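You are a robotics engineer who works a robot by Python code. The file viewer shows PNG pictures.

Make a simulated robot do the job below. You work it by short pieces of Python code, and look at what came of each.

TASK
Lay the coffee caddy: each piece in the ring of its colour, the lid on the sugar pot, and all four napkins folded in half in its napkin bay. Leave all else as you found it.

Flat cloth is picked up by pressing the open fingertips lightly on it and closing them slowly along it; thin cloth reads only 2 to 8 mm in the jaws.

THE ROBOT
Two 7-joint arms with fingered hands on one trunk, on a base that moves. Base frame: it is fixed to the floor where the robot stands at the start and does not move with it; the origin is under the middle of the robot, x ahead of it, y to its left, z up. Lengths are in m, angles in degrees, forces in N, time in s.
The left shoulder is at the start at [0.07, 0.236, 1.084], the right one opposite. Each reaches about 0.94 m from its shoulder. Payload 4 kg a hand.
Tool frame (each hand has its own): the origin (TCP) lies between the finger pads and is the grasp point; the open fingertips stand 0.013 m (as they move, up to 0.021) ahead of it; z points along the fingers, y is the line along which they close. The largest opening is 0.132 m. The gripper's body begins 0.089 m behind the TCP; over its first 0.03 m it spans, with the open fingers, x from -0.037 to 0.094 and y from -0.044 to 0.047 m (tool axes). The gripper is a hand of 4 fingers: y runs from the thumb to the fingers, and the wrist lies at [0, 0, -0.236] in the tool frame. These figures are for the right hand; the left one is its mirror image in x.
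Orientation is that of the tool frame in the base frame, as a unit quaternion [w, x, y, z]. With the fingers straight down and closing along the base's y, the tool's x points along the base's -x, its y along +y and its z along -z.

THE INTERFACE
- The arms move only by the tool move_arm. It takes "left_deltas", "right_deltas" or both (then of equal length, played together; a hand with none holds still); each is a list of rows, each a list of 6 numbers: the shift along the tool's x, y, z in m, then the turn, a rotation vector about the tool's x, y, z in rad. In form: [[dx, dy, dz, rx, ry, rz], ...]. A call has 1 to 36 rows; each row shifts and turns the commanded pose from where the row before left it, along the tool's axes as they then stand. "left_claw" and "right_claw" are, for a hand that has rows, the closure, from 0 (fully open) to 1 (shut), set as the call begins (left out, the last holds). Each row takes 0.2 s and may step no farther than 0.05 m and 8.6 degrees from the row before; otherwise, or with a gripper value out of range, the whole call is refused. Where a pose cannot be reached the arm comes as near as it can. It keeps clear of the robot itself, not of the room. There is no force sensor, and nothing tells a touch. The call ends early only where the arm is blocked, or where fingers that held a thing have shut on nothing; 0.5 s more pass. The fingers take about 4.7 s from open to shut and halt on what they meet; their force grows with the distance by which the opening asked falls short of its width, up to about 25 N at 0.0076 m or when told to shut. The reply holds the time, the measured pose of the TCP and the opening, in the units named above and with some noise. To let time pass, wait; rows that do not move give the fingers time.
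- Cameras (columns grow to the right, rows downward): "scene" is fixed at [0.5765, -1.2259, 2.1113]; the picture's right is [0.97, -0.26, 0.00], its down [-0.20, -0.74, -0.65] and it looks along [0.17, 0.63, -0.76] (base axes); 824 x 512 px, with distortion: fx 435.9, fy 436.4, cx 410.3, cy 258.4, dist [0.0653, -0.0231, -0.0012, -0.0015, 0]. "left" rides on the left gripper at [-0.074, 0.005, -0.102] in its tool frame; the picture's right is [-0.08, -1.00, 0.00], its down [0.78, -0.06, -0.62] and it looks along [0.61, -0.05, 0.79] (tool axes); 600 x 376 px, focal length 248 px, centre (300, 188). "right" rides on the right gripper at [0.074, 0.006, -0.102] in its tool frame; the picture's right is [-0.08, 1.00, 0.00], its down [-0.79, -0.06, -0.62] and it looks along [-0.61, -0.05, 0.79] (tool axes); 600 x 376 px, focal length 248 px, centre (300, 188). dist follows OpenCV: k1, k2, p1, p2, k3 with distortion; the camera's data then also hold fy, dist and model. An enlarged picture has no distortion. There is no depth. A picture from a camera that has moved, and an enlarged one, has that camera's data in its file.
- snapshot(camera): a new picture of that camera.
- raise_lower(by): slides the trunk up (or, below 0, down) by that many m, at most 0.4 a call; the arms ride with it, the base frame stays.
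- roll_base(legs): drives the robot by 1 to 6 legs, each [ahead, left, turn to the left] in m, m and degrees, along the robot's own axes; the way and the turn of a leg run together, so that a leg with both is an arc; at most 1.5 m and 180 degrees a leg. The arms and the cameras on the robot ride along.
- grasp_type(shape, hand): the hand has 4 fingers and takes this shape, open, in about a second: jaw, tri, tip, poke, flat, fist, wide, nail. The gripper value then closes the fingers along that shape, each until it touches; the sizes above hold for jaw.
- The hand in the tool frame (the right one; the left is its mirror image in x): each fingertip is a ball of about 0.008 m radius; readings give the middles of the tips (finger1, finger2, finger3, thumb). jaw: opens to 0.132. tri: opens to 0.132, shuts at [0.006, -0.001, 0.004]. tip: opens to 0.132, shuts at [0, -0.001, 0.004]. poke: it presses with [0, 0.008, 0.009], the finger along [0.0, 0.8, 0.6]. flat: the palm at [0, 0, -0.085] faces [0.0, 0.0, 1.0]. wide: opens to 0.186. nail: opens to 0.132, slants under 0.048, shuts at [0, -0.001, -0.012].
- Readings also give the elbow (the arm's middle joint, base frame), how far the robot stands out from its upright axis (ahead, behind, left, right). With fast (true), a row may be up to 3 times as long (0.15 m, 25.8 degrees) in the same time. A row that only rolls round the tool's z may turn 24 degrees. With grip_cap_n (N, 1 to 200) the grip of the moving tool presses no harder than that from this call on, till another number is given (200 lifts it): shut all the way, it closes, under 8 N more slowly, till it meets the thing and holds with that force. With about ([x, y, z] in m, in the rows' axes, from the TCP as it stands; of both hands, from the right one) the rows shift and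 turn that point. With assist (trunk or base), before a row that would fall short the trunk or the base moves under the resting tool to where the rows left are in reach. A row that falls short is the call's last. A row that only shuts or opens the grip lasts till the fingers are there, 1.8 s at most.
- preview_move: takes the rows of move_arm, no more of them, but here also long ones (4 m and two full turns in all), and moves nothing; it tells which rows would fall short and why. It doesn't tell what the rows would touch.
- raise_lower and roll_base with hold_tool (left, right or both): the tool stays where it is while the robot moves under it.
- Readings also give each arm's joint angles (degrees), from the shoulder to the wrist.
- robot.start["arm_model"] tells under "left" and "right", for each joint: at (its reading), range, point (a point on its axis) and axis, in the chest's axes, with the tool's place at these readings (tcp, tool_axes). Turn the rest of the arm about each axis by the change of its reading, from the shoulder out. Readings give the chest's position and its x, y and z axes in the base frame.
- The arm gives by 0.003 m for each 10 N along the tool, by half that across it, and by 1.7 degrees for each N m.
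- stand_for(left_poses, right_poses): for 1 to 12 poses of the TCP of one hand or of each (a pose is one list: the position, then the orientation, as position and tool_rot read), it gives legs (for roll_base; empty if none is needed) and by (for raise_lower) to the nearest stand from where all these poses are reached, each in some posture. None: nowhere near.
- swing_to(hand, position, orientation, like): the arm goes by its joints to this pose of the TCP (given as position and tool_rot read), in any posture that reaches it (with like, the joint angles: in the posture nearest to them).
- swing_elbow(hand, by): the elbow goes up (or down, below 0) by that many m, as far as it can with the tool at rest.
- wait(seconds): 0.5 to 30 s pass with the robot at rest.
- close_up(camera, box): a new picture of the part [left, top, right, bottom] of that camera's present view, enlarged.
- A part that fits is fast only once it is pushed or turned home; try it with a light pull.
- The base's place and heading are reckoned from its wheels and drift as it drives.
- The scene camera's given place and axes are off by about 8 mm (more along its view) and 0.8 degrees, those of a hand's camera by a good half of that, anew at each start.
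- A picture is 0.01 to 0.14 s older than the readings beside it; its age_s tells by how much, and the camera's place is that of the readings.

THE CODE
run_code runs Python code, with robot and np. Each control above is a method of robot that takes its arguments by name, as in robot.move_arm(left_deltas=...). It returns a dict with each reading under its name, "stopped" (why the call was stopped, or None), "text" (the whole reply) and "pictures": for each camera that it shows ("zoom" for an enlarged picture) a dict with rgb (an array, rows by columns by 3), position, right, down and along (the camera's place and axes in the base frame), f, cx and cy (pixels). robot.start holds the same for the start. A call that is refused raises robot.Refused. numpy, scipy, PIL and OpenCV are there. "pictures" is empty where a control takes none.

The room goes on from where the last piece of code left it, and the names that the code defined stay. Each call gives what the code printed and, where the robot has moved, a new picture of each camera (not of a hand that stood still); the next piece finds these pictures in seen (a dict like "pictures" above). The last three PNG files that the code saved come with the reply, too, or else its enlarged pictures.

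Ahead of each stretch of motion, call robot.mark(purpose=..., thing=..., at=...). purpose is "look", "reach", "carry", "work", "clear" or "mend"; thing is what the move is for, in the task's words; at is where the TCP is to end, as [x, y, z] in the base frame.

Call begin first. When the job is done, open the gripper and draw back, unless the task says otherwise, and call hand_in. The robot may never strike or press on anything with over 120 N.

Request:
begin()

```text
The code runs in /workdir/runs/start0.
t: 0.0
left_position: [0.4807, -0.0819, 0.962]
left_tool_rot: [0.002, 0.002, 1.0, -0.004]
left_width: 0.1318
left_shape: jaw
left_fingertips: [[-0.0231, 0.0739, 0.0045], [-0.0008, 0.0737, 0.0058], [0.023, 0.0745, 0.0041], [0.0, -0.0751, 0.0044]]
left_joint angles: [134.4, -3.8, -113.5, 87.7, -64.2, 44.9, -87.3]
left_elbow: [0.3251, 0.183, 1.3169]
right_position: [0.407, -0.463, 0.9637]
right_tool_rot: [-0.004, 0.0, 1.0, 0.001]
right_width: 0.1318
right_shape: jaw
right_fingertips: [[0.0232, 0.0742, 0.0046], [0.0001, 0.0739, 0.0048], [-0.0231, 0.0736, 0.0049], [-0.0004, -0.0749, 0.0032]]
right_joint angles: [-3.5, 129.7, 6.6, 112.5, -74.7, 37.1, 31.1]
right_elbow: [0.1149, -0.4999, 1.3071]
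trunk travel left (down, up): [-0.564, 0.376]
robot x, y, heading: [0.0005, -0.0012, 0.1]
stands out: [0.58, 0.29, 0.3, 0.58]
chest position: [0.0032, -0.0019, 1.0843]
chest axes: [[1.0, 0.0, -0.0028], [0.0, 1.0, 0.002], [0.0028, -0.002, 1.0]]
at 0 s; pictures: scene, right, left
```

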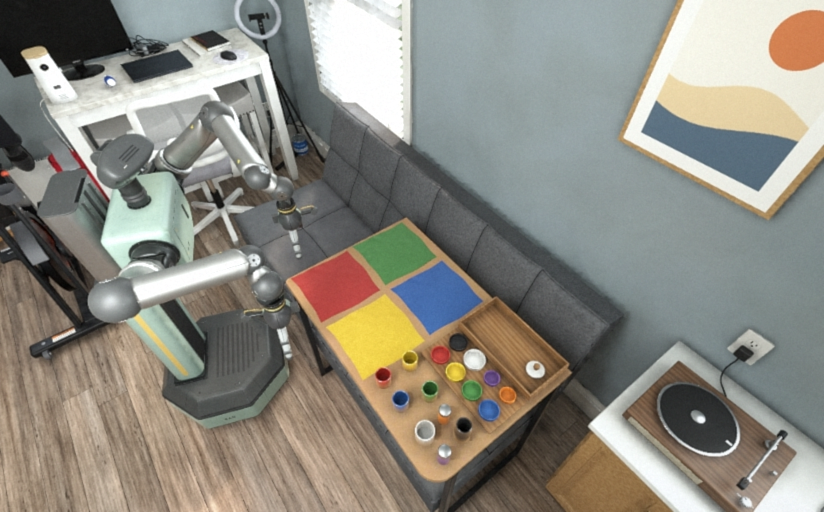

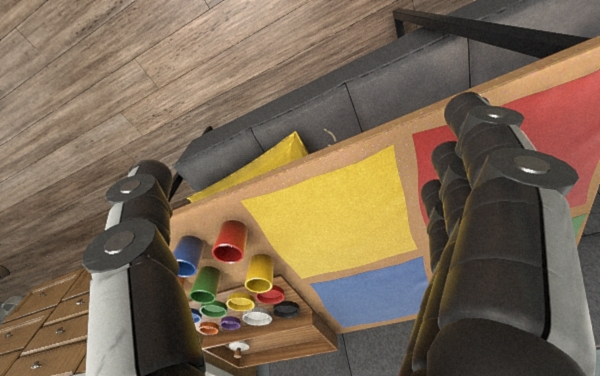

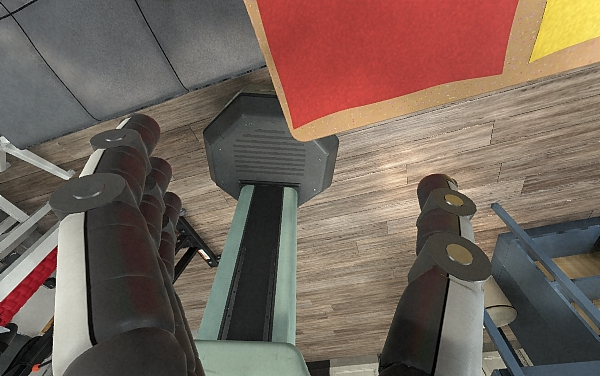

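```python
import numpy as np, cv2
from PIL import Image
print(robot.start.keys())
for k,v in robot.start.items():
    if k not in('pictures','text'): print(k, v)
for c,p in robot.start['pictures'].items():
    print(c,{k:(v if k!='rgb' else v.shape) for k,v in p.items()})
z1=robot.close_up(camera='scene',box=[350,290,590,490])
z2=robot.close_up(camera='scene',box=[270,200,510,400])
print({k:(v if k!='rgb' else v.shape) for k,v in z1['pictures']['zoom'].items()})
```

```text
dict_keys(['stopped', 'text', 't', 'left_position', 'left_tool_rot', 'left_width', 'left_shape', 'left_fingertips', 'left_joint angles', 'left_elbow', 'right_position', 'right_tool_rot', 'right_width', 'right_shape', 'right_fingertips', 'right_joint angles', 'right_elbow', 'trunk travel left (down, up)', 'robot x, y, heading', 'stands out', 'chest position', 'chest axes', 'pictures', 'arm_model'])
stopped None
t 0.0
left_position [0.4807, -0.0819, 0.962]
left_tool_rot [0.002, 0.002, 1.0, -0.004]
left_width 0.1318
left_shape jaw
left_fingertips [[-0.0231, 0.0739, 0.0045], [-0.0008, 0.0737, 0.0058], [0.023, 0.0745, 0.0041], [0.0, -0.0751, 0.0044]]
left_joint angles [134.4, -3.8, -113.5, 87.7, -64.2, 44.9, -87.3]
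left_elbow [0.3251, 0.183, 1.3169]
right_position [0.407, -0.463, 0.9637]
right_tool_rot [-0.004, 0.0, 1.0, 0.001]
right_width 0.1318
right_shape jaw
right_fingertips [[0.0232, 0.0742, 0.0046], [0.0001, 0.0739, 0.0048], [-0.0231, 0.0736, 0.0049], [-0.0004, -0.0749, 0.0032]]
right_joint angles [-3.5, 129.7, 6.6, 112.5, -74.7, 37.1, 31.1]
right_elbow [0.1149, -0.4999, 1.3071]
trunk travel left (down, up) [-0.564, 0.376]
robot x, y, heading [0.0005, -0.0012, 0.1]
stands out [0.58, 0.29, 0.3, 0.58]
chest position [0.0032, -0.0019, 1.0843]
chest axes [[1.0, 0.0, -0.0028], [0.0, 1.0, 0.002], [0.0028, -0.002, 1.0]]
arm_model {'left': {'at': [134.41, -3.85, -113.46, 87.69, -64.15, 44.93, -87.28], 'range': [[-66.0, 170.0], [-23.0, 147.0], [-147.0, 147.0], [2.0, 144.0], [-84.0, 84.0], [-115.0, 115.0], [-172.0, 172.0]], 'point': [[0.0669, 0.1644, 0.0001], [0.0669, 0.2377, 0.0], [0.141, 0.2308, 0.073], [0.3212, 0.1861, 0.2331], [0.4172, -0.072, 0.1724], [0.473, -0.0754, 0.1173], [0.4735, -0.076, 0.0623]], 'axis': [[0.0, -1.0, 0.002], [-0.7018, 0.0014, 0.7124], [-0.7107, 0.0658, -0.7004], [0.6628, 0.396, -0.6355], [-0.7007, 0.0288, -0.7129], [0.0514, 0.9986, -0.0102], [-0.0089, 0.0107, 0.9999]], 'slides': [False, False, False, False, False, False, False], 'tcp': [0.4751, -0.0779, -0.119], 'tool_axes': [[-1.0, 0.0038, -0.0089], [0.0039, 0.9999, -0.0106], [0.0089, -0.0107, -0.9999]]}, 'right': {'at': [-3.45, 129.74, 6.65, 112.47, -74.68, 37.08, 31.15], 'range': [[-66.0, 170.0], [-23.0, 147.0], [-147.0, 147.0], [2.0, 144.0], [-84.0, 84.0], [-115.0, 115.0], [-172.0, 172.0]], 'point': [[0.0669, -0.1601, 0.0008], [0.0669, -0.2334, 0.0009], [0.0707, -0.3134, 0.0676], [0.1109, -0.4977, 0.2241], [0.3781, -0.4177, 0.1828], [0.4023, -0.4584, 0.1202], [0.4021, -0.4585, 0.0652]], 'axis': [[0.0, -1.0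, 0.002], [-0.9984, 0.0001, 0.0574], [0.0367, -0.7677, 0.6397], [-0.0717, 0.6365, 0.7679], [0.4149, -0.6811, 0.6033], [0.8558, 0.5172, -0.0046], [-0.0037, -0.0028, -1.0]], 'slides': [False, False, False, False, False, False, False], 'tcp': [0.4015, -0.4591, -0.1161], 'tool_axes': [[-1.0, 0.0, 0.0037], [0.0, 1.0, -0.0028], [-0.0037, -0.0028, -1.0]]}}
scene {'position': array([ 0.5765, -1.2259,  2.1113]), 'right': array([ 0.9661, -0.2583,  0.    ]), 'down': array([-0.1968, -0.7361, -0.6476]), 'along': array([ 0.1673,  0.6256, -0.762 ]), 'f': 435.9, 'cx': 410.3, 'cy': 258.4, 'fy': 436.4, 'dist': array([ 0.0653, -0.0231, -0.0012, -0.0015,  0.    ]), 'model': 'radial', 'age_s': 0.124, 'rgb': (512, 824, 3)}
right {'position': array([ 0.3342, -0.4575,  1.0666]), 'right': array([0.0769, 0.997 , 0.0016]), 'down': array([ 0.7902, -0.0619,  0.6098]), 'along': array([ 0.608 , -0.0457, -0.7926]), 'f': 247.6, 'cx': 300.0, 'cy': 188.0, 'age_s': 0.104, 'rgb': (376, 600, 3)}
left {'position': array([ 0.5535, -0.0758,  1.0647]), 'right': array([ 0.0739, -0.9973,  0.0057]), 'down': array([-0.7875, -0.0549,  0.6139]), 'along': array([-0.6119, -0.05  , -0.7893]), 'f': 247.6, 'cx': 300.0, 'cy': 188.0, 'age_s': 0.102, 'rgb': (376, 600, 3)}
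{'position': array([ 0.5765, -1.2259,  2.1113]), 'right': array([ 0.9661, -0.2583,  0.    ]), 'down': array([-0.1968, -0.7361, -0.6476]), 'along': array([ 0.1673,  0.6256, -0.762 ]), 'f': 1132.6, 'cx': 258.5, 'cy': -81.5, 'age_s': 0.124, 'rgb': (511, 824, 3)}
at 0 s; pictures: 002_zoom.png, 003_zoom.png
```

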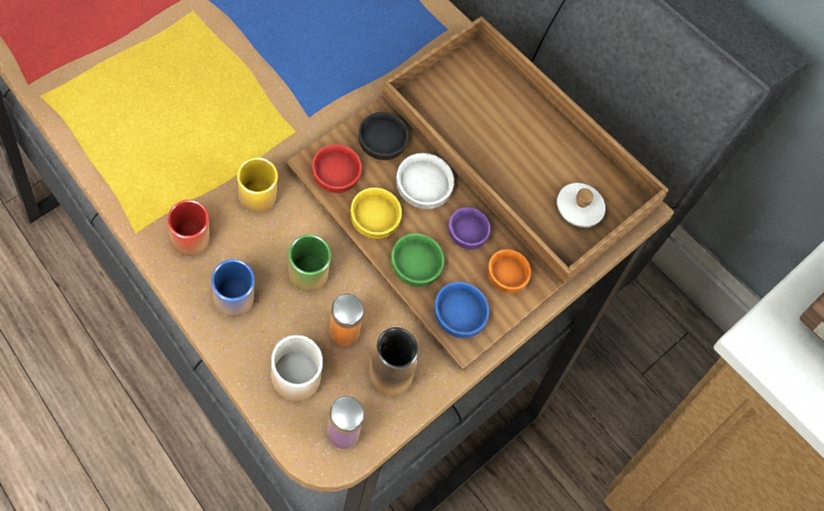

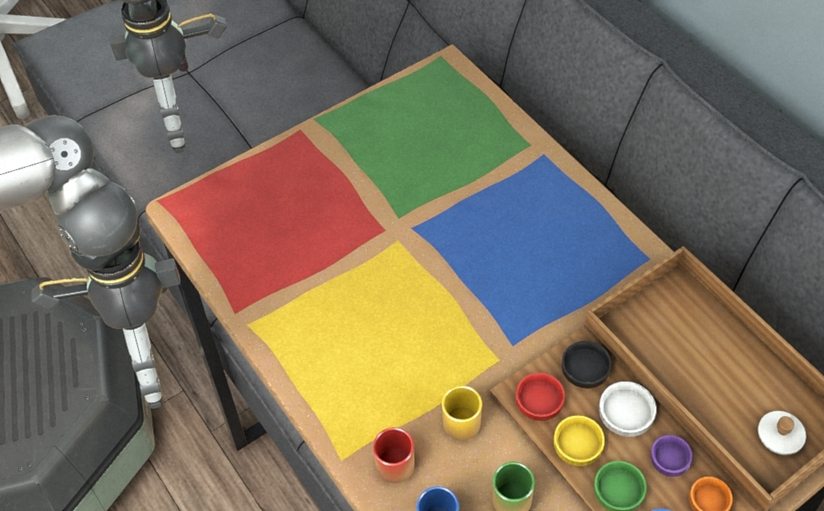

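```python
import os
def savep(p,name):
    Image.fromarray(np.asarray(p['rgb']).astype(np.uint8)).save(name)
Z={}
def zoom(cam,box,name=None):
    r=robot.close_up(camera=cam,box=box)
    p=r['pictures']['zoom']
    if name:
        Z[name]=p; savep(p,name+'.png')
    return p
Z['s_all']=z1['pictures']['zoom']; Z['s_nap']=z2['pictures']['zoom']
zoom('scene',[360,340,500,480],'s_cups')
zoom('scene',[410,290,580,440],'s_caddy')
zoom('right',[150,190,350,376],'r_cups')
for k,p in Z.items(): print(k,p['f'],p['cx'],p['cy'],p['rgb'].shape)
```

```text
s_all 1132.6 258.5 -81.5 (511, 824, 3)
s_nap 1120.0 462.9 149.4 (511, 824, 3)
s_cups 1622.4 338.8 -302.5 (511, 824, 3)
s_caddy 1500.4 122.6 -108.1 (511, 824, 3)
r_cups 500.5 401.1 -4.0 (376, 600, 3)
at 0 s; pictures: s_cups.png, s_caddy.png, r_cups.png
```

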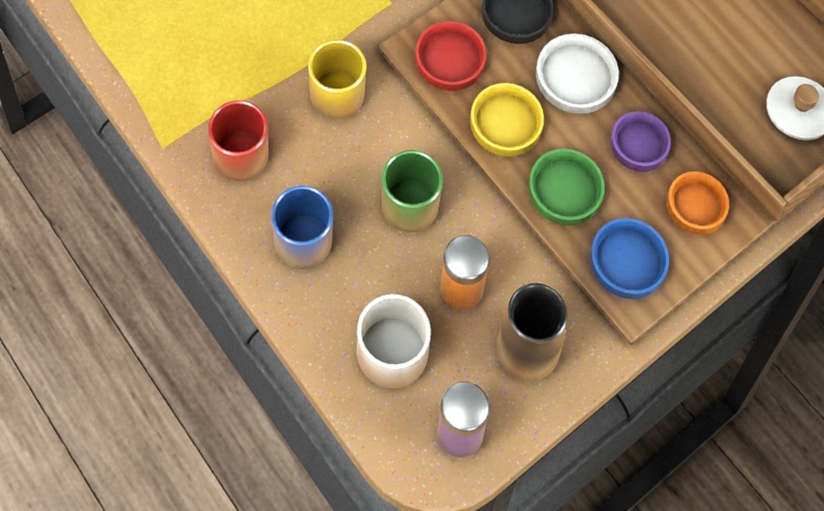

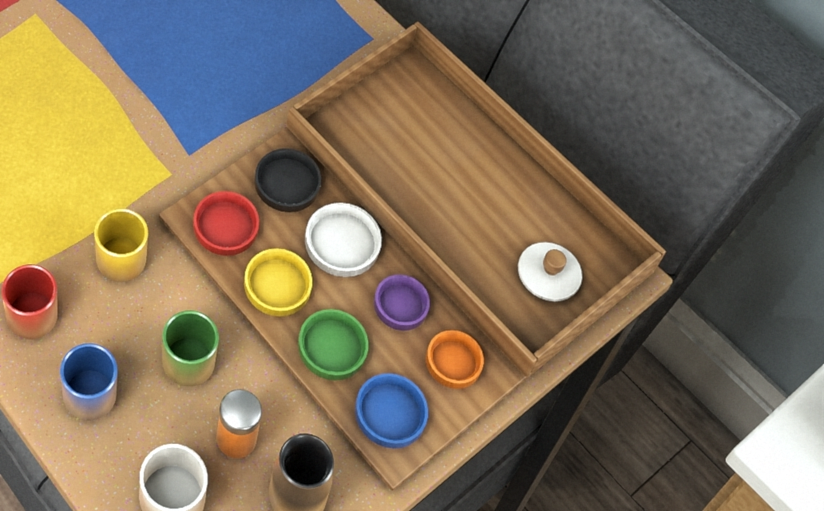

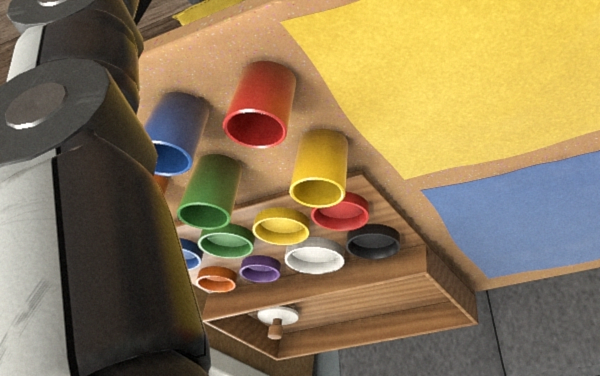

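```python
def ray(p,u,v):
    f=p['f']; fy=p.get('fy',f)
    x=(u-p['cx'])/f; y=(v-p['cy'])/fy
    if 'dist' in p and p['dist'] is not None:
        K=np.array([[f,0,p['cx']],[0,fy,p['cy']],[0,0,1.]])
        x,y=cv2.undistortPoints(np.array([[[u,v]]],float),K,np.array(p['dist'],float))[0,0]
    d=np.array(p['along'])+x*np.array(p['right'])+y*np.array(p['down'])
    return np.array(p['position'],float),d/np.linalg.norm(d)
def onz(p,u,v,z):
    o,d=ray(p,u,v); return o+d*(z-o[2])/d[2]
def proj(p,X):
    X=np.atleast_2d(X)-np.array(p['position'])
    R=np.array([p['right'],p['down'],p['along']])
    c=X@np.linalg.inv(R); x=c[:,0]/c[:,2]; y=c[:,1]/c[:,2]
    if 'dist' in p:
        k1,k2,p1,p2,k3=p['dist']; r2=x*x+y*y; s=1+k1*r2+k2*r2*r2+k3*r2**3
        x,y=x*s+2*p1*x*y+p2*(r2+2*x*x), y*s+p1*(r2+2*y*y)+2*p2*x*y
    return np.squeeze(np.stack([p['cx']+p['f']*x,p['cy']+p.get('fy',p['f'])*y],1))
def tri(*obs):
    A=np.zeros((3,3));b=np.zeros(3);rs=[]
    for p,u,v in obs:
        o,d=ray(p,u,v);M=np.eye(3)-np.outer(d,d);A+=M;b+=M@o;rs.append((M,o))
    X=np.linalg.solve(A,b)
    return X,[round(float(np.linalg.norm(M@(X-o))),4) for M,o in rs]
np.set_printoptions(precision=4,suppress=True,linewidth=160)
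P0=robot.start['pictures']
S=Z['s_nap']; R0=P0['right']; L0=P0['left']
print('yellow near-right',tri((S,342,460),(R0,241,199)))
print('yellow near-left',tri((S,248,325),(R0,393,145)))
print('yellow far-left',tri((S,398,241),(R0,417,250)))
print('yellow far-right',tri((S,499,359),(Z['r_cups'],404,179)))
print('blue near-right',tri((S,513,345),(Z['r_cups'],421,190)))
print('red near-right',tri((S,235,313),(R0,412,134)),tri((S,235,313),(L0,502,73)),tri((R0,412,134),(L0,502,73)))
print('red near-left',tri((S,158,200),(L0,294,128)))
print('yellow near-left',tri((S,248,325),(L0,529,63)),tri((R0,393,145),(L0,529,63)))
C=Z['s_cups'];RC=Z['r_cups']
print('red rim',tri((C,238,127),(RC,255,129)))
print('yel rim',tri((C,337,66),(RC,317,192)))
print('grn rim',tri((C,412,177),(RC,204,215)))
K=Z['s_caddy']
for n,a,b in [('ry',(278,280),(281,233)),('rw',(343,237),(315,261)),('rk',(288,177),(373,247)),('rp',(402,300),(260,273)),('ro',(455,357),(216,283)),('rg',(334,342),(226,246)),('knob',(555,259),(275,337))]:
    print(n,tri((K,*a),(RC,*b)))
```

```text
yellow near-right (array([ 0.5897, -0.5759,  0.7517]), [0.0015, 0.0015])
yellow near-left (array([ 0.5014, -0.3462,  0.7615]), [0.0042, 0.0042])
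yellow far-left (array([ 0.7343, -0.2637,  0.7622]), [0.0012, 0.0012])
yellow far-right (array([ 0.8241, -0.491 ,  0.7562]), [0.0008, 0.0008])
blue near-right (array([ 0.8493, -0.4739,  0.7547]), [0.0006, 0.0006])
red near-right (array([ 0.4862, -0.3242,  0.7639]), [0.0036, 0.0036]) (array([ 0.4917, -0.3212,  0.7516]), [0.0073, 0.0073]) (array([ 0.4967, -0.3171,  0.7538]), [0.0035, 0.0035])
red near-left (array([ 0.3999, -0.0784,  0.7368]), [0.0056, 0.0056])
yellow near-left (array([ 0.5056, -0.3457,  0.7524]), [0.0061, 0.0061]) (array([ 0.5101, -0.3408,  0.7555]), [0.0027, 0.0027])
red rim (array([ 0.6546, -0.6017,  0.8108]), [0.002, 0.002])
yel rim (array([ 0.7511, -0.5681,  0.8102]), [0.0013, 0.0013])
grn rim (array([ 0.785 , -0.6847,  0.8096]), [0.0, 0.0])
ry (array([ 0.8878, -0.6387,  0.7765]), [0.0007, 0.0007])
rw (array([ 0.9635, -0.6125,  0.7749]), [0.0003, 0.0003])
rk (array([ 0.933 , -0.5364,  0.7755]), [0.0006, 0.0006])
rp (array([ 0.9945, -0.6892,  0.7736]), [0.0013, 0.0013])
ro (array([ 1.0205, -0.7547,  0.7731]), [0.0019, 0.0019])
rg (array([ 0.9178, -0.7114,  0.7748]), [0.0005, 0.0005])
knob (array([ 1.1426, -0.6985,  0.7973]), [0.0024, 0.0024])
at 0 s; pictures: none, as the robot has not moved
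```

```python
zoom('scene',[365,345,445,425],'s_a')
zoom('scene',[400,395,490,475],'s_b')
zoom('scene',[420,325,525,430],'s_c')
for k,p in Z.items(): print(k,p['f'],p['cx'],p['cy'],p['rgb'].shape)
```

```text
s_all 1132.6 258.5 -81.5 (511, 824, 3)
s_nap 1120.0 462.9 149.4 (511, 824, 3)
s_cups 1622.4 338.8 -302.5 (511, 824, 3)
s_caddy 1500.4 122.6 -108.1 (511, 824, 3)
r_cups 500.5 401.1 -4.0 (376, 600, 3)
s_a 2824.7 445.8 -559.3 (511, 824, 3)
s_b 2853.3 185.9 -887.9 (511, 824, 3)
s_c 2146.0 106.7 -326.3 (511, 824, 3)
at 0 s; pictures: s_a.png, s_b.png, s_c.png
```

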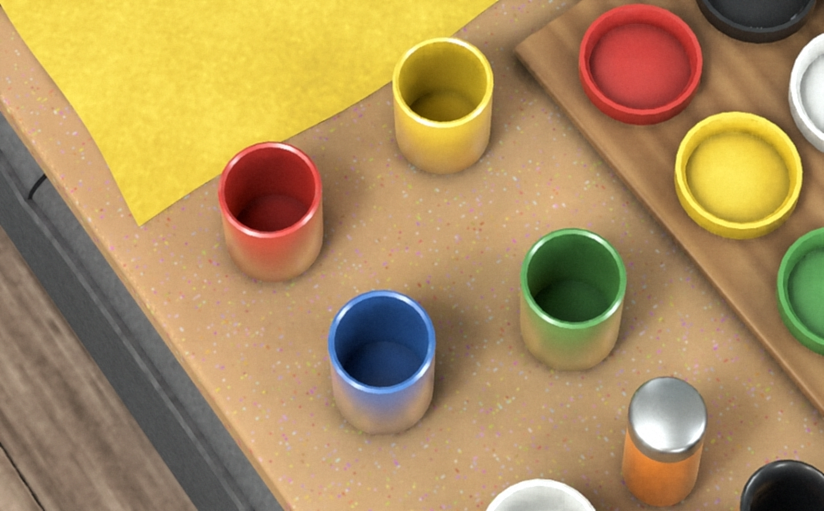

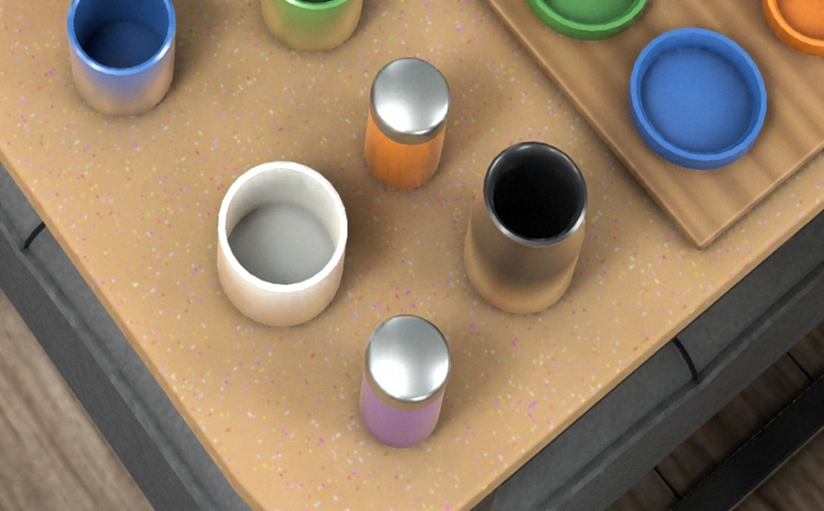

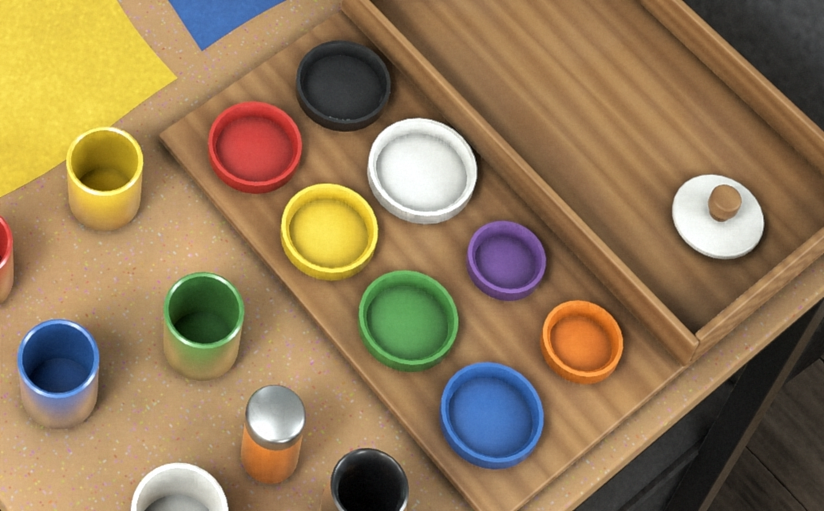

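```python
ZT=0.752
A,B,Cc=Z['s_a'],Z['s_b'],Z['s_c']
def circ_from(p,l,r,t,b,z):
    # bounding box of an ellipse
    from scipy.optimize import least_squares
    c0=onz(p,(l+r)/2,(t+b)/2,z); th=np.linspace(0,2*np.pi,360)
    def f(q):
        uv=proj(p,np.stack([q[0]+q[2]*np.cos(th),q[1]+q[2]*np.sin(th),0*th+z],1))
        return [uv[:,0].min()-l,uv[:,0].max()-r,uv[:,1].min()-t,uv[:,1].max()-b]
    s=least_squares(f,[c0[0],c0[1],0.025],diff_step=1e-4); return s.x, np.round(s.fun,1)
def height_from(p,box,vbot,taper=1.0,zb=ZT):
    th=np.linspace(0,2*np.pi,360); best=None
    for z in np.arange(zb+0.01,zb+0.13,0.0005):
        q,_=circ_from(p,*box,z)
        uv=proj(p,np.stack([q[0]+taper*q[2]*np.cos(th),q[1]+taper*q[2]*np.sin(th),0*th+zb],1))
        e=abs(uv[:,1].max()-vbot)
        if best is None or e<best[0]: best=(e,z,q)
    return best
pieces={'red':(A,(218,323,142,237),281),'yellow':(A,(392,494,38,127),173),'green':(A,(520,627,228,329),370),'blue':(A,(328,436,290,394),434),
'white':(B,(218,348,161,291),326),'orange':(B,(370,451,57,137),189),'purple':(B,(365,451,314,402),447),'black':(B,(483,587,142,246),313)}
for n,(p,box,vb) in pieces.items():
    e,z,q=height_from(p,box,vb,1.2 if n=='black' else 1.0); print(n,'top z %.3f h %.3f'%(z,z-ZT),q)
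rings={'red':(208,302,101,185),'yellow':(281,378,183,271),'green':(359,459,270,364),'blue':(441,544,362,461),'black':(296,391,40,121),'white':(367,478,118,215),'purple':(467,546,220,292),'orange':(541,623,300,376)}
for n,b in rings.items(): print('ring',n,*circ_from(Cc,*b,0.775))
print('lid',circ_from(Cc,672,765,174,256,0.772))
print('knob',circ_from(Cc,709,741,184,212,0.795))
K=Z['s_caddy']
for n,uv,z in [('tray nl',(161,214),0.762),('tray nr',(394,484),0.762),('bay nl',(290,106),0.80),('bay fl',(418,23),0.80),('bay fr',(664,253),0.80),('bay nr',(535,365),0.80)]: print(n,onz(K,*uv,z))
print('bay nl top',tri((K,290,106),(RC,426,275)),'bay fl top',tri((K,418,23),(RC,478,324)),'tray nl',tri((K,161,214),(RC,360,175)))
print('bay fr',tri((K,664,253),(RC,277,360)))
S=Z['s_nap']
nap={'red':[(158,200),(301,129),(385,230),(235,313)],'green':[(315,118),(441,56),(530,146),(400,218)],'blue':[(412,229),(545,155),(650,259),(513,345)],'yellow':[(248,325),(398,241),(499,359),(342,460)]}
NAP0={}
for n,c in nap.items():
    X=np.array([onz(S,*uv,ZT+0.002) for uv in c]); NAP0[n]=X; print(n,X[:,:2].tolist(),np.linalg.norm(X-np.roll(X,1,0),axis=1))
print('table',onz(S,144,207,ZT),onz(S,452,44,ZT),onz(K,672,279,ZT),onz(Z['s_all'],318,500,ZT))
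```

```text
red top z 0.802 h 0.050 [ 0.6539 -0.5997  0.0257]
yellow top z 0.802 h 0.050 [ 0.7517 -0.5654  0.0255]
green top z 0.801 h 0.049 [ 0.7861 -0.6825  0.0259]
blue top z 0.801 h 0.049 [ 0.6884 -0.6894  0.0258]
white top z 0.799 h 0.047 [ 0.7361 -0.7996  0.0292]
orange top z 0.818 h 0.066 [ 0.8067 -0.7649  0.0186]
purple top z 0.818 h 0.066 [ 0.7704 -0.8741  0.0184]
black top z 0.827 h 0.075 [ 0.8453 -0.8244  0.0231]
ring red [ 0.8591 -0.5648  0.0322] [ 0.2 -0.2 -0.2  0.2]
ring yellow [ 0.8886 -0.6371  0.0321] [ 0.5 -0.5 -0.5  0.5]
ring green [ 0.9182 -0.7103  0.0322] [ 0.3 -0.3 -0.3  0.3]
ring blue [ 0.9476 -0.7829  0.0321] [ 0.4 -0.4 -0.4  0.4]
ring black [ 0.934  -0.5344  0.0329] [ 0.7 -0.7 -0.8  0.8]
ring white [ 0.9644 -0.6112  0.0372] [ 0.9 -0.9 -1.   1. ]
ring purple [ 0.9954 -0.6873  0.0258] [ 0.4 -0.4 -0.4  0.4]
ring orange [ 1.0214 -0.7528  0.0259] [ 0.5 -0.5 -0.6  0.5]
lid (array([ 1.1455, -0.6953,  0.0304]), array([ 0.7, -0.7, -0.7,  0.7]))
knob (array([ 1.1452, -0.6947,  0.0103]), array([ 0.2, -0.2, -0.3,  0.3]))
tray nl [ 0.8008 -0.5356  0.762 ]
tray nr [ 0.9271 -0.8435  0.762 ]
bay nl [ 0.9556 -0.4712  0.8   ]
bay fl [ 1.1216 -0.4082  0.8   ]
bay fr [ 1.2459 -0.7184  0.8   ]
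bay nr [ 1.0797 -0.7882  0.8   ]
bay nl top (array([ 0.9545, -0.474 ,  0.8011]), [0.0019, 0.0019]) bay fl top (array([ 1.1222, -0.409 ,  0.7962]), [0.0027, 0.0027]) tray nl (array([ 0.8005, -0.5364,  0.7636]), [0.0, 0.0])
bay fr (array([ 1.2466, -0.7195,  0.7946]), [0.0033, 0.0033])
red [[0.3970814835719937, -0.08918982776582518], [0.6330050425648267, -0.002228137829241028], [0.7207593539167634, -0.23454761351617692], [0.48454833452152224, -0.3217109500702615]] [0.2484 0.2514 0.2483 0.2518]
green [[0.6590507611774339, 0.015535371035183543], [0.8924791003164673, 0.10080566508283395], [0.9797021245840295, -0.13232303205368523], [0.7474847205364956, -0.21847121518420076]] [0.2502 0.2485 0.2489 0.2477]
blue [[0.7602795070770808, -0.2431939483781107], [0.9971047869012647, -0.15638725364690464], [1.0853519340006483, -0.38653384284619763], [0.8497068668548985, -0.4728911878380334]] [0.2465 0.2522 0.2465 0.251 ]
yellow [[0.4995985171852277, -0.3460850444016129], [0.7350904010961653, -0.2593184901946204], [0.8248633230691099, -0.4889715565665822], [0.588660574434164, -0.5781706244504471]] [0.2486 0.251  0.2466 0.2525]
table [ 0.375  -0.0957  0.752 ] [0.9186 0.1263 0.752 ] [ 1.2646 -0.7268  0.752 ] [ 0.7218 -0.9352  0.752 ]
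at 0 s; pictures: none, as the robot has not moved
```

```python
zoom('scene',[140,270,420,460],'s_base')
zoom('right',[150,0,600,230],'r_sofa')
zoom('left',[0,0,400,250],'l_base')
```

```text
at 0 s; pictures: s_base.png, r_sofa.png, l_base.png
```

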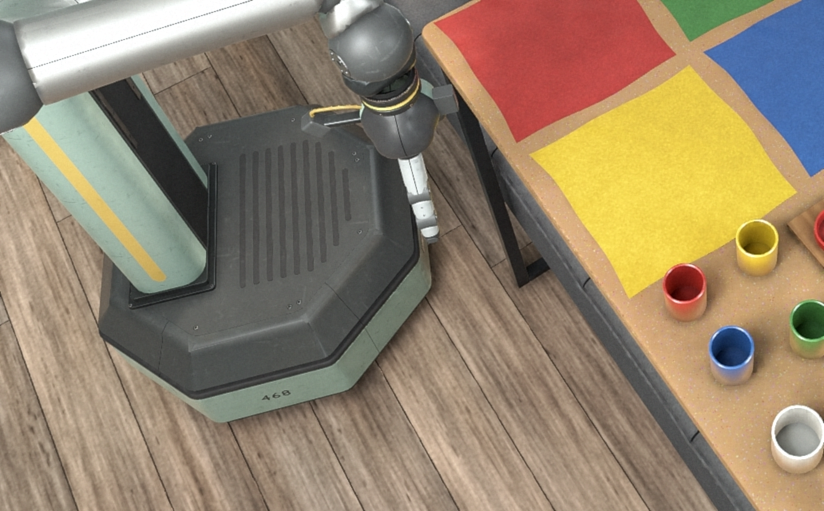

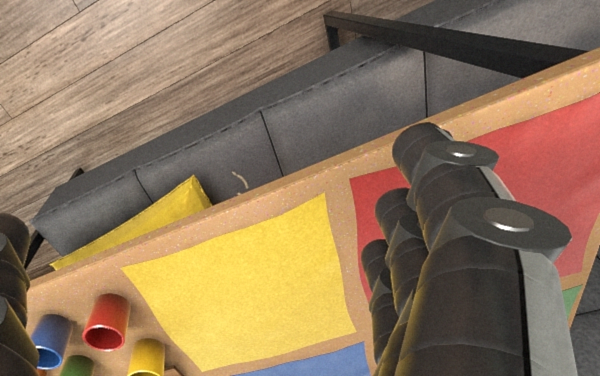

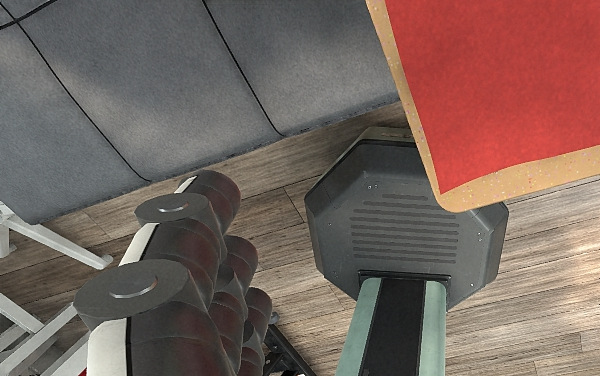

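```python
TH=np.radians(20.5); U=np.array([np.cos(TH),np.sin(TH),0]); V=np.array([-np.sin(TH),np.cos(TH),0]); O=np.array([0.375,-0.096,0])
def T(X): X=np.array(X,float); return np.array([(X[...,:2]-O[:2])@U[:2],(X[...,:2]-O[:2])@V[:2],X[...,2]]).T
def W(u,v,z): return O+u*U+v*V+np.array([0,0,z])
SB,RS,LB=Z['s_base'],Z['r_sofa'],Z['l_base']
X,e=tri((SB,519,287),(RS,325,12)); print('leg foot',X,T(X),e)
print('leg foot z0',T(onz(SB,519,287,0)),T(onz(RS,325,12,0.02)))
for z in (0.3,0.35,0.4,0.45):
    print(z,'sofa front L',T(onz(LB,290,135,z)),T(onz(LB,40,222,z)),'R',T(onz(RS,260,110,z)),T(onz(RS,135,170,z)),'S',T(onz(SB,580,285,z)),T(onz(SB,692,440,z)))
for z in (0.1,0.2,0.3): print(z,'sofa low R',T(onz(RS,300,60,z)),T(onz(RS,80,176,z)))
print('base bottom',[onz(SB,*uv,0.03) for uv in [(218,421),(352,390),(431,288)]])
print('robot',T([0,0,0]))
for n,c in NAP0.items(): print(n,T(c)[:,:2].round(3).tolist())
for n,(p,box,vb) in pieces.items():
    e,z,q=height_from(p,box,vb,1.2 if n=='black' else 1.0); print(n,T([q[0],q[1],z]))
for n,b in rings.items(): q,_=circ_from(Cc,*b,0.775); print('ring',n,T([q[0],q[1],0.775]))
for n,uv,z in [('tray nl',(161,214),0.762),('tray nr',(394,484),0.762),('bay nl',(290,106),0.80),('bay fl',(418,23),0.80),('bay fr',(664,253),0.80),('bay nr',(535,365),0.80)]: print(n,T(onz(K,*uv,z)))
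print(T([1.1455,-0.6953,0.77]), T([1.2646,-0.7268,0.752]))
print('sofa back', [ (z,T(onz(K,795,117,z)),T(onz(K,530,0,z))) for z in (0.7,0.8,0.9)])
```

```text
leg foot [ 0.3926 -0.1185 -0.0452] [ 0.0086 -0.0273 -0.0452] [0.001, 0.001]
leg foot z0 [ 0.0031 -0.0507  0.    ] [-0.0006 -0.0444  0.02  ]
0.3 sofa front L [0.0484 0.3202 0.3   ] [0.0383 0.9745 0.3   ] R [ 0.0711 -0.2866  0.3   ] [ 0.0752 -0.6112  0.3   ] S [ 0.056  -0.2586  0.3   ] [ 0.0682 -0.5722  0.3   ]
0.35 sofa front L [0.0566 0.2964 0.35  ] [0.0472 0.9079 0.35  ] R [ 0.0557 -0.2891  0.35  ] [ 0.0595 -0.5925  0.35  ] S [ 0.0488 -0.2826  0.35  ] [ 0.0606 -0.5876  0.35  ]
0.4 sofa front L [0.0649 0.2726 0.4   ] [0.0561 0.8414 0.4   ] R [ 0.0403 -0.2915  0.4   ] [ 0.0439 -0.5738  0.4   ] S [ 0.0415 -0.3067  0.4   ] [ 0.053 -0.603  0.4  ]
0.45 sofa front L [0.0731 0.2489 0.45  ] [0.065  0.7748 0.45  ] R [ 0.0249 -0.294   0.45  ] [ 0.0282 -0.555   0.45  ] S [ 0.0342 -0.3307  0.45  ] [ 0.0454 -0.6183  0.45  ]
0.1 sofa low R [ 0.0599 -0.1449  0.1   ] [ 0.082  -0.8534  0.1   ]
0.2 sofa low R [ 0.0366 -0.1635  0.2   ] [ 0.0565 -0.7987  0.2   ]
0.3 sofa low R [ 0.0134 -0.1821  0.3   ] [ 0.0309 -0.7439  0.3   ]
base bottom [array([-0.1403, -0.2716,  0.03  ]), array([ 0.0872, -0.2761,  0.03  ]), array([ 0.2387, -0.1172,  0.03  ])]
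robot [-0.3176  0.2212  0.    ]
red [[0.023, -0.001], [0.275, -0.003], [0.275, -0.251], [0.024, -0.25]]
green [[0.305, 0.005], [0.554, 0.003], [0.554, -0.246], [0.306, -0.245]]
blue [[0.309, -0.273], [0.562, -0.274], [0.564, -0.521], [0.313, -0.519]]
yellow [[0.029, -0.278], [0.28, -0.279], [0.284, -0.526], [0.031, -0.526]]
red [ 0.0849 -0.5695  0.8025]
yellow [ 0.1884 -0.5716  0.8025]
green [ 0.1797 -0.6933  0.8015]
blue [ 0.0857 -0.6655  0.8015]
white [ 0.0918 -0.7855  0.7995]
orange [ 0.1701 -0.7777  0.818 ]
purple [ 0.0978 -0.8673  0.818 ]
black [ 0.1854 -0.847   0.8275]
ring red [ 0.2893 -0.6086  0.775 ]
ring yellow [ 0.2915 -0.6867  0.775 ]
ring green [ 0.2937 -0.7657  0.775 ]
ring blue [ 0.2958 -0.8439  0.775 ]
ring black [ 0.3701 -0.6064  0.775 ]
ring white [ 0.3717 -0.689   0.775 ]
ring purple [ 0.374  -0.7711  0.775 ]
ring orange [ 0.3754 -0.8416  0.775 ]
tray nl [ 0.2449 -0.5609  0.762 ]
tray nr [ 0.2553 -0.8935  0.762 ]
bay nl [ 0.4124 -0.5548  0.8   ]
bay fl [ 0.59   -0.5539  0.8   ]
bay fr [ 0.5978 -0.888   0.8   ]
bay nr [ 0.4177 -0.8952  0.8   ]
[ 0.5118 -0.8312  0.77  ] [ 0.6124 -0.9024  0.752 ]
sofa back [(0.7, array([ 0.901 , -0.8427,  0.7   ]), array([ 0.7793, -0.5615,  0.7   ])), (0.8, array([ 0.8224, -0.863 ,  0.8   ]), array([ 0.7094, -0.6017,  0.8   ])), (0.9, array([ 0.7439, -0.8833,  0.9   ]), array([ 0.6395, -0.6419,  0.9   ]))]
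at 0 s; pictures: none, as the robot has not moved
```

```python
from scipy.spatial.transform import Rotation as Rot, Slerp
from scipy.optimize import least_squares
AM=robot.start['arm_model']
def fk(h,q,full=False):
    m=AM[h]; R=np.eye(3); t=np.zeros(3); pts=[]
    for i in range(7):
        a=np.array(m['axis'][i]); a=a/np.linalg.norm(a); p=np.array(m['point'][i])
        pts.append(R@p+t)
        Ri=Rot.from_rotvec(a*np.radians(q[i]-m['at'][i])).as_matrix()
        t=R@(p-Ri@p)+t; R=R@Ri
    P=R@np.array(m['tcp'])+t; Rt=R@np.array(m['tool_axes']).T
    return (P,Rt,np.array(pts)) if full else (P,Rt)
def ik(h,P,R,q0=None):
    m=AM[h]; rg=np.array(m['range']); q0=np.array(m['at'] if q0 is None else q0,float)
    q0=np.clip(q0,rg[:,0]+3.1,rg[:,1]-3.1)
    def f(q):
        p,r=fk(h,q); return np.r_[(p-P)*100,Rot.from_matrix(r@R.T).as_rotvec()*30,(q-q0)*0.0005]
    s=least_squares(f,q0,bounds=(rg[:,0]+3,rg[:,1]-3),max_nfev=60)
    return s.x,np.linalg.norm(s.fun[:3])/100,np.degrees(np.linalg.norm(s.fun[3:6])/30)
def Rz(d): return Rot.from_euler('z',d,degrees=True).as_matrix()
DOWN=np.diag([-1.,1,-1])
def Rtab(yaw,tilt=0):
    # table-frame orientation: yaw 0 = closing along +v, tool x = -u ; tilt leans the fingers toward +u
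    return Rot.from_euler('y',-tilt,degrees=True).as_matrix()@Rz(yaw)@DOWN
def chk(h,stand,p,R,q0=None,zc=1.084):
    Rb=Rz(stand[2]); P=Rb.T@(np.array(p)-np.array([stand[0],stand[1],zc])); return ik(h,P,Rb.T@R,q0)
for h in('left','right'):
    P,R,pts=fk(h,AM[h]['at'],True); print(h,P,np.linalg.norm(pts[3]-pts[1]),np.linalg.norm(pts[5]-pts[3]))
    q=np.array(AM[h]['at']); 
    for e in (2,5,15,30,144): q[3]=e; _,_,pts=fk(h,q,True); print(e,np.linalg.norm(pts[5]-pts[1]))
tests=[('red',(0.085,-0.57,0.79)),('blue',(0.086,-0.666,0.79)),('white',(0.092,-0.786,0.79)),('purple',(0.098,-0.867,0.80)),('r_black',(0.37,-0.606,0.82)),('r_orange',(0.375,-0.842,0.81)),('lid',(0.512,-0.83,0.79))]
for stand in [(-0.26,-0.5,0),(-0.26,-0.5,10),(-0.26,-0.5,20),(-0.26,-0.42,12)]:
    print(stand)
    for n,p in tests:
        for yaw in (0,60):
            q,e,a=chk('right',stand,p,Rtab(yaw)); print('  ',n,yaw,q.round(0),round(e,4),round(a,1))
```

```text
left [ 0.4751 -0.0779 -0.119 ] 0.3488074827179027 0.3237825350447426
2 0.6665612165206952
5 0.6676686678630587
15 0.6680984511653272
30 0.6593492374310029
144 0.2752453230178215
right [ 0.4015 -0.4591 -0.1161] 0.3487244327545748 0.3118551907536573
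2 0.6536008438588686
5 0.6547211337157788
15 0.6552721364813573
30 0.6469289700902875
144 0.27439348587590273
(-0.26, -0.5, 0)
   red 0 [-63. 144.  67. 139. -62.   8. 102.] 0.0404 7.0
   red 60 [-63. 144.  67. 139. -62.   8.  42.] 0.0404 7.0
   blue 0 [-56. 144.  55. 141. -61.   7.  98.] 0.0 0.0
   blue 60 [-56. 144.  55. 141. -61.   7.  38.] 0.0 0.0
   white 0 [-34. 133.  22. 140. -51.   8.  74.] 0.0 0.0
   white 60 [-35. 132.  24. 140. -53.   8.  14.] 0.0 0.0
   purple 0 [-22. 121.  10. 135. -60.  11.  56.] 0.0 0.0
   purple 60 [-21. 123.   8. 135. -57.  11.  -3.] 0.0 0.0
   r_black 0 [-63. 144.  60. 100. -59.  16.  66.] 0.0754 13.3
   r_black 60 [-63. 144.  60. 100. -59.  16.   6.] 0.0754 13.3
   r_orange 0 [-63. 144.  45.  77. -65.  27.  39.] 0.0118 2.3
   r_orange 60 [-63. 144.  45.  77. -65.  27. -21.] 0.0118 2.3
   lid 0 [-63. 144.  40.  73. -48.  26.  42.] 0.0867 14.6
   lid 60 [-63. 144.  40.  73. -48.  26. -18.] 0.0866 14.6
(-0.26, -0.5, 10)
   red 0 [-63. 144.  65. 141. -66.   8. 112.] 0.0123 2.2
   red 60 [-63. 144.  65. 141. -66.   8.  52.] 0.0123 2.2
   blue 0 [-63. 129.  61. 141. -73.   8.  97.] 0.0232 3.5
   blue 60 [-63. 129.  61. 141. -73.   8.  37.] 0.0233 3.5
   white 0 [-37. 102.  35. 141. -81.   7.  69.] 0.0168 2.5
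   white 60 [-37. 102.  35. 141. -81.   7.   9.] 0.0168 2.5
   purple 0 [ 11. 118. -24. 140. -62.   9.  53.] 0.0 0.0
   purple 60 [ 14. 115. -25. 140. -65.   9.  -7.] 0.0 0.0
   r_black 0 [-63. 144.  57.  94. -67.  19.  67.] 0.026 4.9
   r_black 60 [-63. 144.  57.  94. -67.  19.   7.] 0.0259 4.9
   r_orange 0 [-50. 139.  21.  85. -52.  33.  47.] 0.0 0.0
   r_orange 60 [-49. 141.  18.  85. -50.  34. -12.] 0.0 0.0
   lid 0 [-63. 144.  28.  63. -49.  36.  42.] 0.0403 7.4
   lid 60 [-63. 144.  28.  63. -49.  36. -18.] 0.0403 7.3
(-0.26, -0.5, 20)
   red 0 [-63. 140.  61. 141. -68.   9. 116.] 0.0276 4.1
   red 60 [-63. 140.  61. 141. -68.   9.  56.] 0.0276 4.1
   blue 0 [-63. 114.  60. 141. -79.  10.  92.] 0.0466 7.0
   blue 60 [-63. 114.  60. 141. -79.  10.  32.] 0.0466 7.0
   white 0 [ 46. 104. -51. 141. -81.   8.  61.] 0.0332 4.9
   white 60 [ 46. 104. -51. 141. -81.   8.   1.] 0.0332 4.9
   purple 0 [ 65. 118. -68. 141. -81.   8.  46.] 0.0058 0.9
   purple 60 [ 65. 118. -68. 141. -81.   8. -14.] 0.0058 0.9
   r_black 0 [-51. 144.  34.  97. -56.  27.  74.] 0.0 0.0
   r_black 60 [-51. 144.  34.  97. -56.  27.  14.] 0.0 0.0
   r_orange 0 [-35. 125.  10.  92. -58.  27.  44.] 0.0 0.0
   r_orange 60 [-34. 130.   2.  93. -49.  30. -12.] 0.0 0.0
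   lid 0 [-63. 144.   8.  55. -38.  51.  49.] 0.0027 0.5
   lid 60 [-63. 144.   8.  55. -38.  51. -11.] 0.0027 0.5
(-0.26, -0.42, 12)
   red 0 [-63. 131.  61. 141. -72.   9. 100.] 0.0265 4.0
   red 60 [-63. 131.  61. 141. -72.   9.  40.] 0.0266 4.0
   blue 0 [-54. 106.  52. 141. -81.   8.  76.] 0.0293 4.4
   blue 60 [-54. 106.  52. 141. -81.   8.  16.] 0.0293 4.4
   white 0 [ 49. 105. -52. 141. -81.   5.  51.] 0.0 0.0
   white 60 [ 48. 106. -52. 141. -81.   5.  -9.] 0.0 0.0
   purple 0 [ 25. 125. -47. 131. -57.  12.  36.] 0.0 0.0
   purple 60 [ 22. 126. -47. 131. -54.  13. -24.] 0.0 0.0
   r_black 0 [-56. 144.  41.  90. -62.  27.  61.] 0.0 0.0
   r_black 60 [-56. 144.  41.  90. -62.  27.   1.] 0.0 0.0
   r_orange 0 [-46. 133.  13.  80. -53.  35.  36.] 0.0 0.0
   r_orange 60 [-44. 137.   4.  82. -43.  38. -18.] 0.0 0.0
   lid 0 [-63. 144.  12.  56. -37.  47.  43.] 0.0294 5.4
   lid 60 [-63. 144.  12.  55. -37.  48. -17.] 0.0294 5.3
at 0 s; pictures: none, as the robot has not moved
```

```python
rng=np.random.default_rng(0)
def multi(h,stand,p,R,zc=1.084,n=12):
    rg=np.array(AM[h]['range']); out=[]
    for i in range(n):
        q0=rg[:,0]+(rg[:,1]-rg[:,0])*rng.uniform(0.1,0.9,7)
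        q,e,a=chk(h,stand,p,R,q0,zc)
        out.append((e+a*0.003,min((q-rg[:,0]).min(),(rg[:,1]-q).min()),q))
    out.sort(key=lambda o:(round(o[0],3),-o[1])); return out
import time; t0=time.time()
for stand,zc in [((-0.26,-0.5,0),1.084),((-0.26,-0.5,10),1.084),((-0.26,-0.5,10),1.2)]:
    print(stand,zc)
    for n,p in tests:
        o=multi('right',stand,p,Rtab(45),zc,8)
        print('  ',n,[(round(x[0],3),round(x[1]),x[2].round(0).tolist()) for x in o[:2]])
print(time.time()-t0)
```

```text
(-0.26, -0.5, 0) 1.084
   red [(np.float64(0.0), 3, [101.0, 24.0, -97.0, 133.0, -81.0, 6.0, 63.0]), (np.float64(0.0), 3, [101.0, 24.0, -97.0, 133.0, -81.0, 6.0, 63.0])]
   blue [(np.float64(0.0), 3, [-56.0, 144.0, 55.0, 141.0, -61.0, 7.0, 53.0]), (np.float64(0.0), 3, [-56.0, 144.0, 55.0, 141.0, -61.0, 7.0, 53.0])]
   white [(np.float64(0.0), 4, [132.0, 60.0, -137.0, 140.0, -69.0, 7.0, 28.0]), (np.float64(0.136), 3, [-15.0, -3.0, 10.0, 141.0, 0.0, -112.0, -145.0])]
   purple [(np.float64(0.0), 10, [-27.0, 113.0, 21.0, 134.0, -71.0, 9.0, 10.0]), (np.float64(0.0), 10, [-24.0, 116.0, 15.0, 134.0, -66.0, 10.0, 10.0])]
   r_black [(np.float64(0.0), 12, [109.0, 11.0, -120.0, 69.0, -72.0, 27.0, 12.0]), (np.float64(0.0), 3, [104.0, 13.0, -109.0, 66.0, -81.0, 20.0, 7.0])]
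   r_orange [(np.float64(0.0), 13, [112.0, 33.0, -130.0, 69.0, -71.0, 27.0, -11.0]), (np.float64(0.0), 3, [103.0, -15.0, 109.0, 65.0, 81.0, 18.0, 85.0])]
   lid [(np.float64(0.029), 3, [81.0, 2.0, 4.0, 10.0, 52.0, -86.0, 169.0]), (np.float64(0.029), 3, [81.0, 2.0, 4.0, 10.0, 52.0, -86.0, 169.0])]
(-0.26, -0.5, 10) 1.084
   red [(np.float64(0.001), 3, [102.0, 35.0, -99.0, 141.0, -81.0, 5.0, 71.0]), (np.float64(0.019), 3, [-63.0, 144.0, 65.0, 141.0, -66.0, 8.0, 67.0])]
   blue [(np.float64(0.033), 3, [106.0, 54.0, -106.0, 141.0, -81.0, 7.0, 51.0]), (np.float64(0.033), 3, [106.0, 54.0, -106.0, 141.0, -81.0, 7.0, 51.0])]
   white [(np.float64(0.024), 3, [-37.0, 102.0, 35.0, 141.0, -81.0, 7.0, 24.0]), (np.float64(0.024), 3, [-37.0, 102.0, 35.0, 141.0, -81.0, 7.0, 24.0])]
   purple [(np.float64(0.0), 5, [26.0, 107.0, -30.0, 139.0, -77.0, 8.0, 7.0]), (np.float64(0.0), 4, [108.0, -15.0, 100.0, 140.0, 73.0, 8.0, 21.0])]
   r_black [(np.float64(0.0), 11, [113.0, 28.0, -121.0, 83.0, -73.0, 22.0, 18.0]), (np.float64(0.0), 3, [106.0, 30.0, -110.0, 80.0, -81.0, 16.0, 14.0])]
   r_orange [(np.float64(0.0), 12, [120.0, 50.0, -135.0, 80.0, -72.0, 22.0, -9.0]), (np.float64(0.0), 3, [112.0, 53.0, -120.0, 78.0, -81.0, 15.0, -13.0])]
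   lid [(np.float64(0.0), 7, [78.0, 14.0, 1.0, 13.0, 56.0, -93.0, 165.0]), (np.float64(0.0), 3, [73.0, 15.0, -3.0, 22.0, 53.0, -99.0, 169.0])]
(-0.26, -0.5, 10) 1.2
   red [(np.float64(0.042), 3, [-17.0, 7.0, -21.0, 136.0, 0.0, -112.0, -103.0]), (np.float64(0.042), 3, [-17.0, 7.0, -21.0, 136.0, 0.0, -112.0, -103.0])]
   blue [(np.float64(0.0), 5, [100.0, 49.0, -127.0, 139.0, -65.0, -17.0, 49.0]), (np.float64(0.0), 3, [79.0, 55.0, -101.0, 138.0, -81.0, -19.0, 48.0])]
   white [(np.float64(0.0), 7, [68.0, 81.0, -90.0, 137.0, -77.0, -18.0, 19.0]), (np.float64(0.0), 3, [-63.0, 105.0, 34.0, 137.0, -64.0, -16.0, 20.0])]
   purple [(np.float64(0.0), 12, [102.0, -7.0, 122.0, 132.0, 59.0, -10.0, 26.0]), (np.float64(0.0), 11, [71.0, 94.0, -92.0, 131.0, -73.0, -12.0, 0.0])]
   r_black [(np.float64(0.0), 6, [89.0, 30.0, -101.0, 75.0, -78.0, 2.0, 10.0]), (np.float64(0.0), 3, [86.0, 31.0, -97.0, 74.0, -81.0, -0.0, 9.0])]
   r_orange [(np.float64(0.0), 17, [100.0, 52.0, -123.0, 75.0, -67.0, 12.0, -10.0]), (np.float64(0.0), 9, [90.0, 54.0, -106.0, 73.0, -75.0, 5.0, -15.0])]
   lid [(np.float64(0.011), 3, [71.0, 13.0, 17.0, 10.0, 49.0, -75.0, 169.0]), (np.float64(0.021), 3, [87.0, 17.0, 144.0, 22.0, 57.0, 45.0, 89.0])]
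13.146790266036987
at 0 s; pictures: none, as the robot has not moved
```

```python
def ikm(h,P,R,q0):
    m=AM[h]; rg=np.array(m['range']); mid=rg.mean(1); half=(rg[:,1]-rg[:,0])/2
    def f(q):
        p,r=fk(h,q); mg=np.minimum(q-rg[:,0],rg[:,1]-q)
        return np.r_[(p-P)*300,Rot.from_matrix(r@R.T).as_rotvec()*100,0.3*np.exp(-mg/8)]
    s=least_squares(f,np.clip(q0,rg[:,0]+1,rg[:,1]-1),bounds=(rg[:,0],rg[:,1]),max_nfev=40)
    q=s.x; return q,np.linalg.norm(s.fun[:3])/300,np.minimum(q-rg[:,0],rg[:,1]-q).min()
def chkm(h,stand,p,R,zc=1.084,q0=(110,30,-120,100,-70,15,20)):
    Rb=Rz(stand[2]); P=Rb.T@(np.array(p)-np.array([stand[0],stand[1],zc])); return ikm(h,P,Rb.T@R,np.array(q0,float))
pts=[(0.085,-0.57),(0.086,-0.666),(0.092,-0.786),(0.098,-0.867),(0.37,-0.606),(0.375,-0.842)]
t0=time.time()
for stand in [(-0.28,-0.45,0),(-0.30,-0.45,0),(-0.30,-0.5,0),(-0.32,-0.5,0),(-0.32,-0.45,0)]:
  for zc in (1.084,1.14,1.2):
    out=[]
    for p in pts:
        for z in (0.79,0.90):
            q,e,mg=chkm('right',stand,(*p,z),Rtab(45),zc); out.append('%d%s'%(mg,'' if e<0.001 else '!%.0f'%(e*1000)))
    print(stand,zc,out)
print(time.time()-t0)
```

```text
(-0.28, -0.45, 0) 1.084 ['9', '9', '6', '5', '8', '3', '0', '0!30', '18', '14', '13', '6']
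(-0.28, -0.45, 0) 1.14 ['12', '8', '9', '4', '12', '5', '7', '0!11', '20', '16', '16', '10']
(-0.28, -0.45, 0) 1.2 ['17', '9', '14', '6', '17', '8', '15', '1', '21', '18', '19', '13']
(-0.3, -0.45, 0) 1.084 ['13', '13', '9', '9', '9', '4', '3', '0!17', '17', '12', '12', '3']
(-0.3, -0.45, 0) 1.14 ['16', '12', '12', '8', '13', '6', '9', '0', '18', '15', '15', '8']
(-0.3, -0.45, 0) 1.2 ['21', '13', '17', '10', '17', '9', '15', '4', '20', '17', '18', '12']
(-0.3, -0.5, 0) 1.084 ['17', '16', '11', '10', '12', '10', '7', '1', '17', '11', '13', '6']
(-0.3, -0.5, 0) 1.14 ['20', '16', '14', '10', '14', '11', '11', '4', '18', '15', '16', '10']
(-0.3, -0.5, 0) 1.2 ['24', '17', '18', '11', '19', '12', '17', '7', '19', '17', '19', '14']
(-0.32, -0.5, 0) 1.084 ['20', '20', '15', '14', '14', '10', '8', '3', '14', '5', '12', '0']
(-0.32, -0.5, 0) 1.14 ['22', '20', '17', '14', '16', '12', '12', '5', '16', '11', '14', '8']
(-0.32, -0.5, 0) 1.2 ['24', '21', '22', '15', '19', '14', '17', '9', '13', '14', '15', '12']
(-0.32, -0.45, 0) 1.084 ['17', '16', '13', '13', '10', '5', '5', '0!3', '15', '8', '7', '0!6']
(-0.32, -0.45, 0) 1.14 ['18', '16', '16', '12', '14', '8', '10', '1', '17', '12', '9', '0']
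(-0.32, -0.45, 0) 1.2 ['23', '17', '21', '14', '18', '11', '16', '6', '18', '15', '4', '8']
14.857079267501831
at 0 s; pictures: none, as the robot has not moved
```

```python
for z in (0.18,0.22): print(z,[onz(LB,*uv,z)[:2].round(3) for uv in [(305,200),(365,138),(508,205),(490,283),(322,275)]])
ST={}
def upd(r):
    ST.update({k:v for k,v in r.items() if k not in('pictures','text')})
    if r.get('stopped'): print('STOPPED:',r['stopped'])
    return r
upd(robot.start)
def show():
    for k in ('t','left_position','left_tool_rot','left_width','left_joint angles','right_position','right_tool_rot','right_width','right_joint angles','robot x, y, heading','chest position'): print(k,ST[k])
def leg_to(xy,hd):
    x,y,h=ST['robot x, y, heading']; d=np.array([xy[0]-x,xy[1]-y,0]); th=np.radians(hd-h)
    k=1 if abs(th)<1e-4 else th/(2*np.sin(th/2)); l=Rz(-(h+hd)/2)@d*k
    return [float(l[0]),float(l[1]),float(hd-h)]
tgt=W(-0.305,-0.52,0); leg=leg_to(tgt,20.5); print(tgt,leg)
robot.mark(purpose='reach',thing='sugar pot',at=W(0.10,-0.98,0.96).tolist())
r=upd(robot.roll_base(legs=[leg])); print(r['text'])
```

```text
0.18 [array([0.108, 0.26 ]), array([0.275, 0.096]), array([ 0.131, -0.264]), array([-0.128, -0.253]), array([-0.133,  0.249])]
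0.22 [array([0.128, 0.245]), array([0.288, 0.088]), array([ 0.15 , -0.255]), array([-0.097, -0.245]), array([-0.101,  0.234])]
[ 0.2714 -0.6899  0.    ] [0.1441792597431816, -0.7298754388835348, 20.4]
t: 4.6
left_position: [0.7427, -0.608, 0.9618]
left_tool_rot: [0.001, -0.172, 0.985, -0.002]
left_width: 0.1318
left_shape: jaw
left_fingertips: [[-0.0231, 0.0739, 0.0045], [-0.0008, 0.0737, 0.0058], [0.023, 0.0745, 0.0041], [0.0, -0.0751, 0.0044]]
left_joint angles: [134.4, -3.9, -113.5, 87.6, -64.2, 45.1, -87.4]
left_elbow: [0.506, -0.4119, 1.3171]
right_position: [0.8045, -0.9911, 0.9633]
right_tool_rot: [-0.005, -0.174, 0.985, 0.001]
right_width: 0.1318
right_shape: jaw
right_fingertips: [[0.0232, 0.0742, 0.0046], [0.0001, 0.0739, 0.0048], [-0.0231, 0.0736, 0.0049], [-0.0004, -0.0749, 0.0032]]
right_joint angles: [-3.6, 129.8, 6.7, 112.3, -74.6, 37.2, 31.1]
right_elbow: [0.543, -1.126, 1.3069]
trunk travel left (down, up): [-0.564, 0.376]
robot x, y, heading: [0.2624, -0.6948, 20.0]
stands out: [0.58, 0.29, 0.3, 0.58]
chest position: [0.267, -0.6969, 1.0843]
chest axes: [[0.9396, 0.3424, -0.003], [-0.3424, 0.9396, 0.0023], [0.0036, -0.0012, 1.0]]
at 5 s; pictures: scene, right, left
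```

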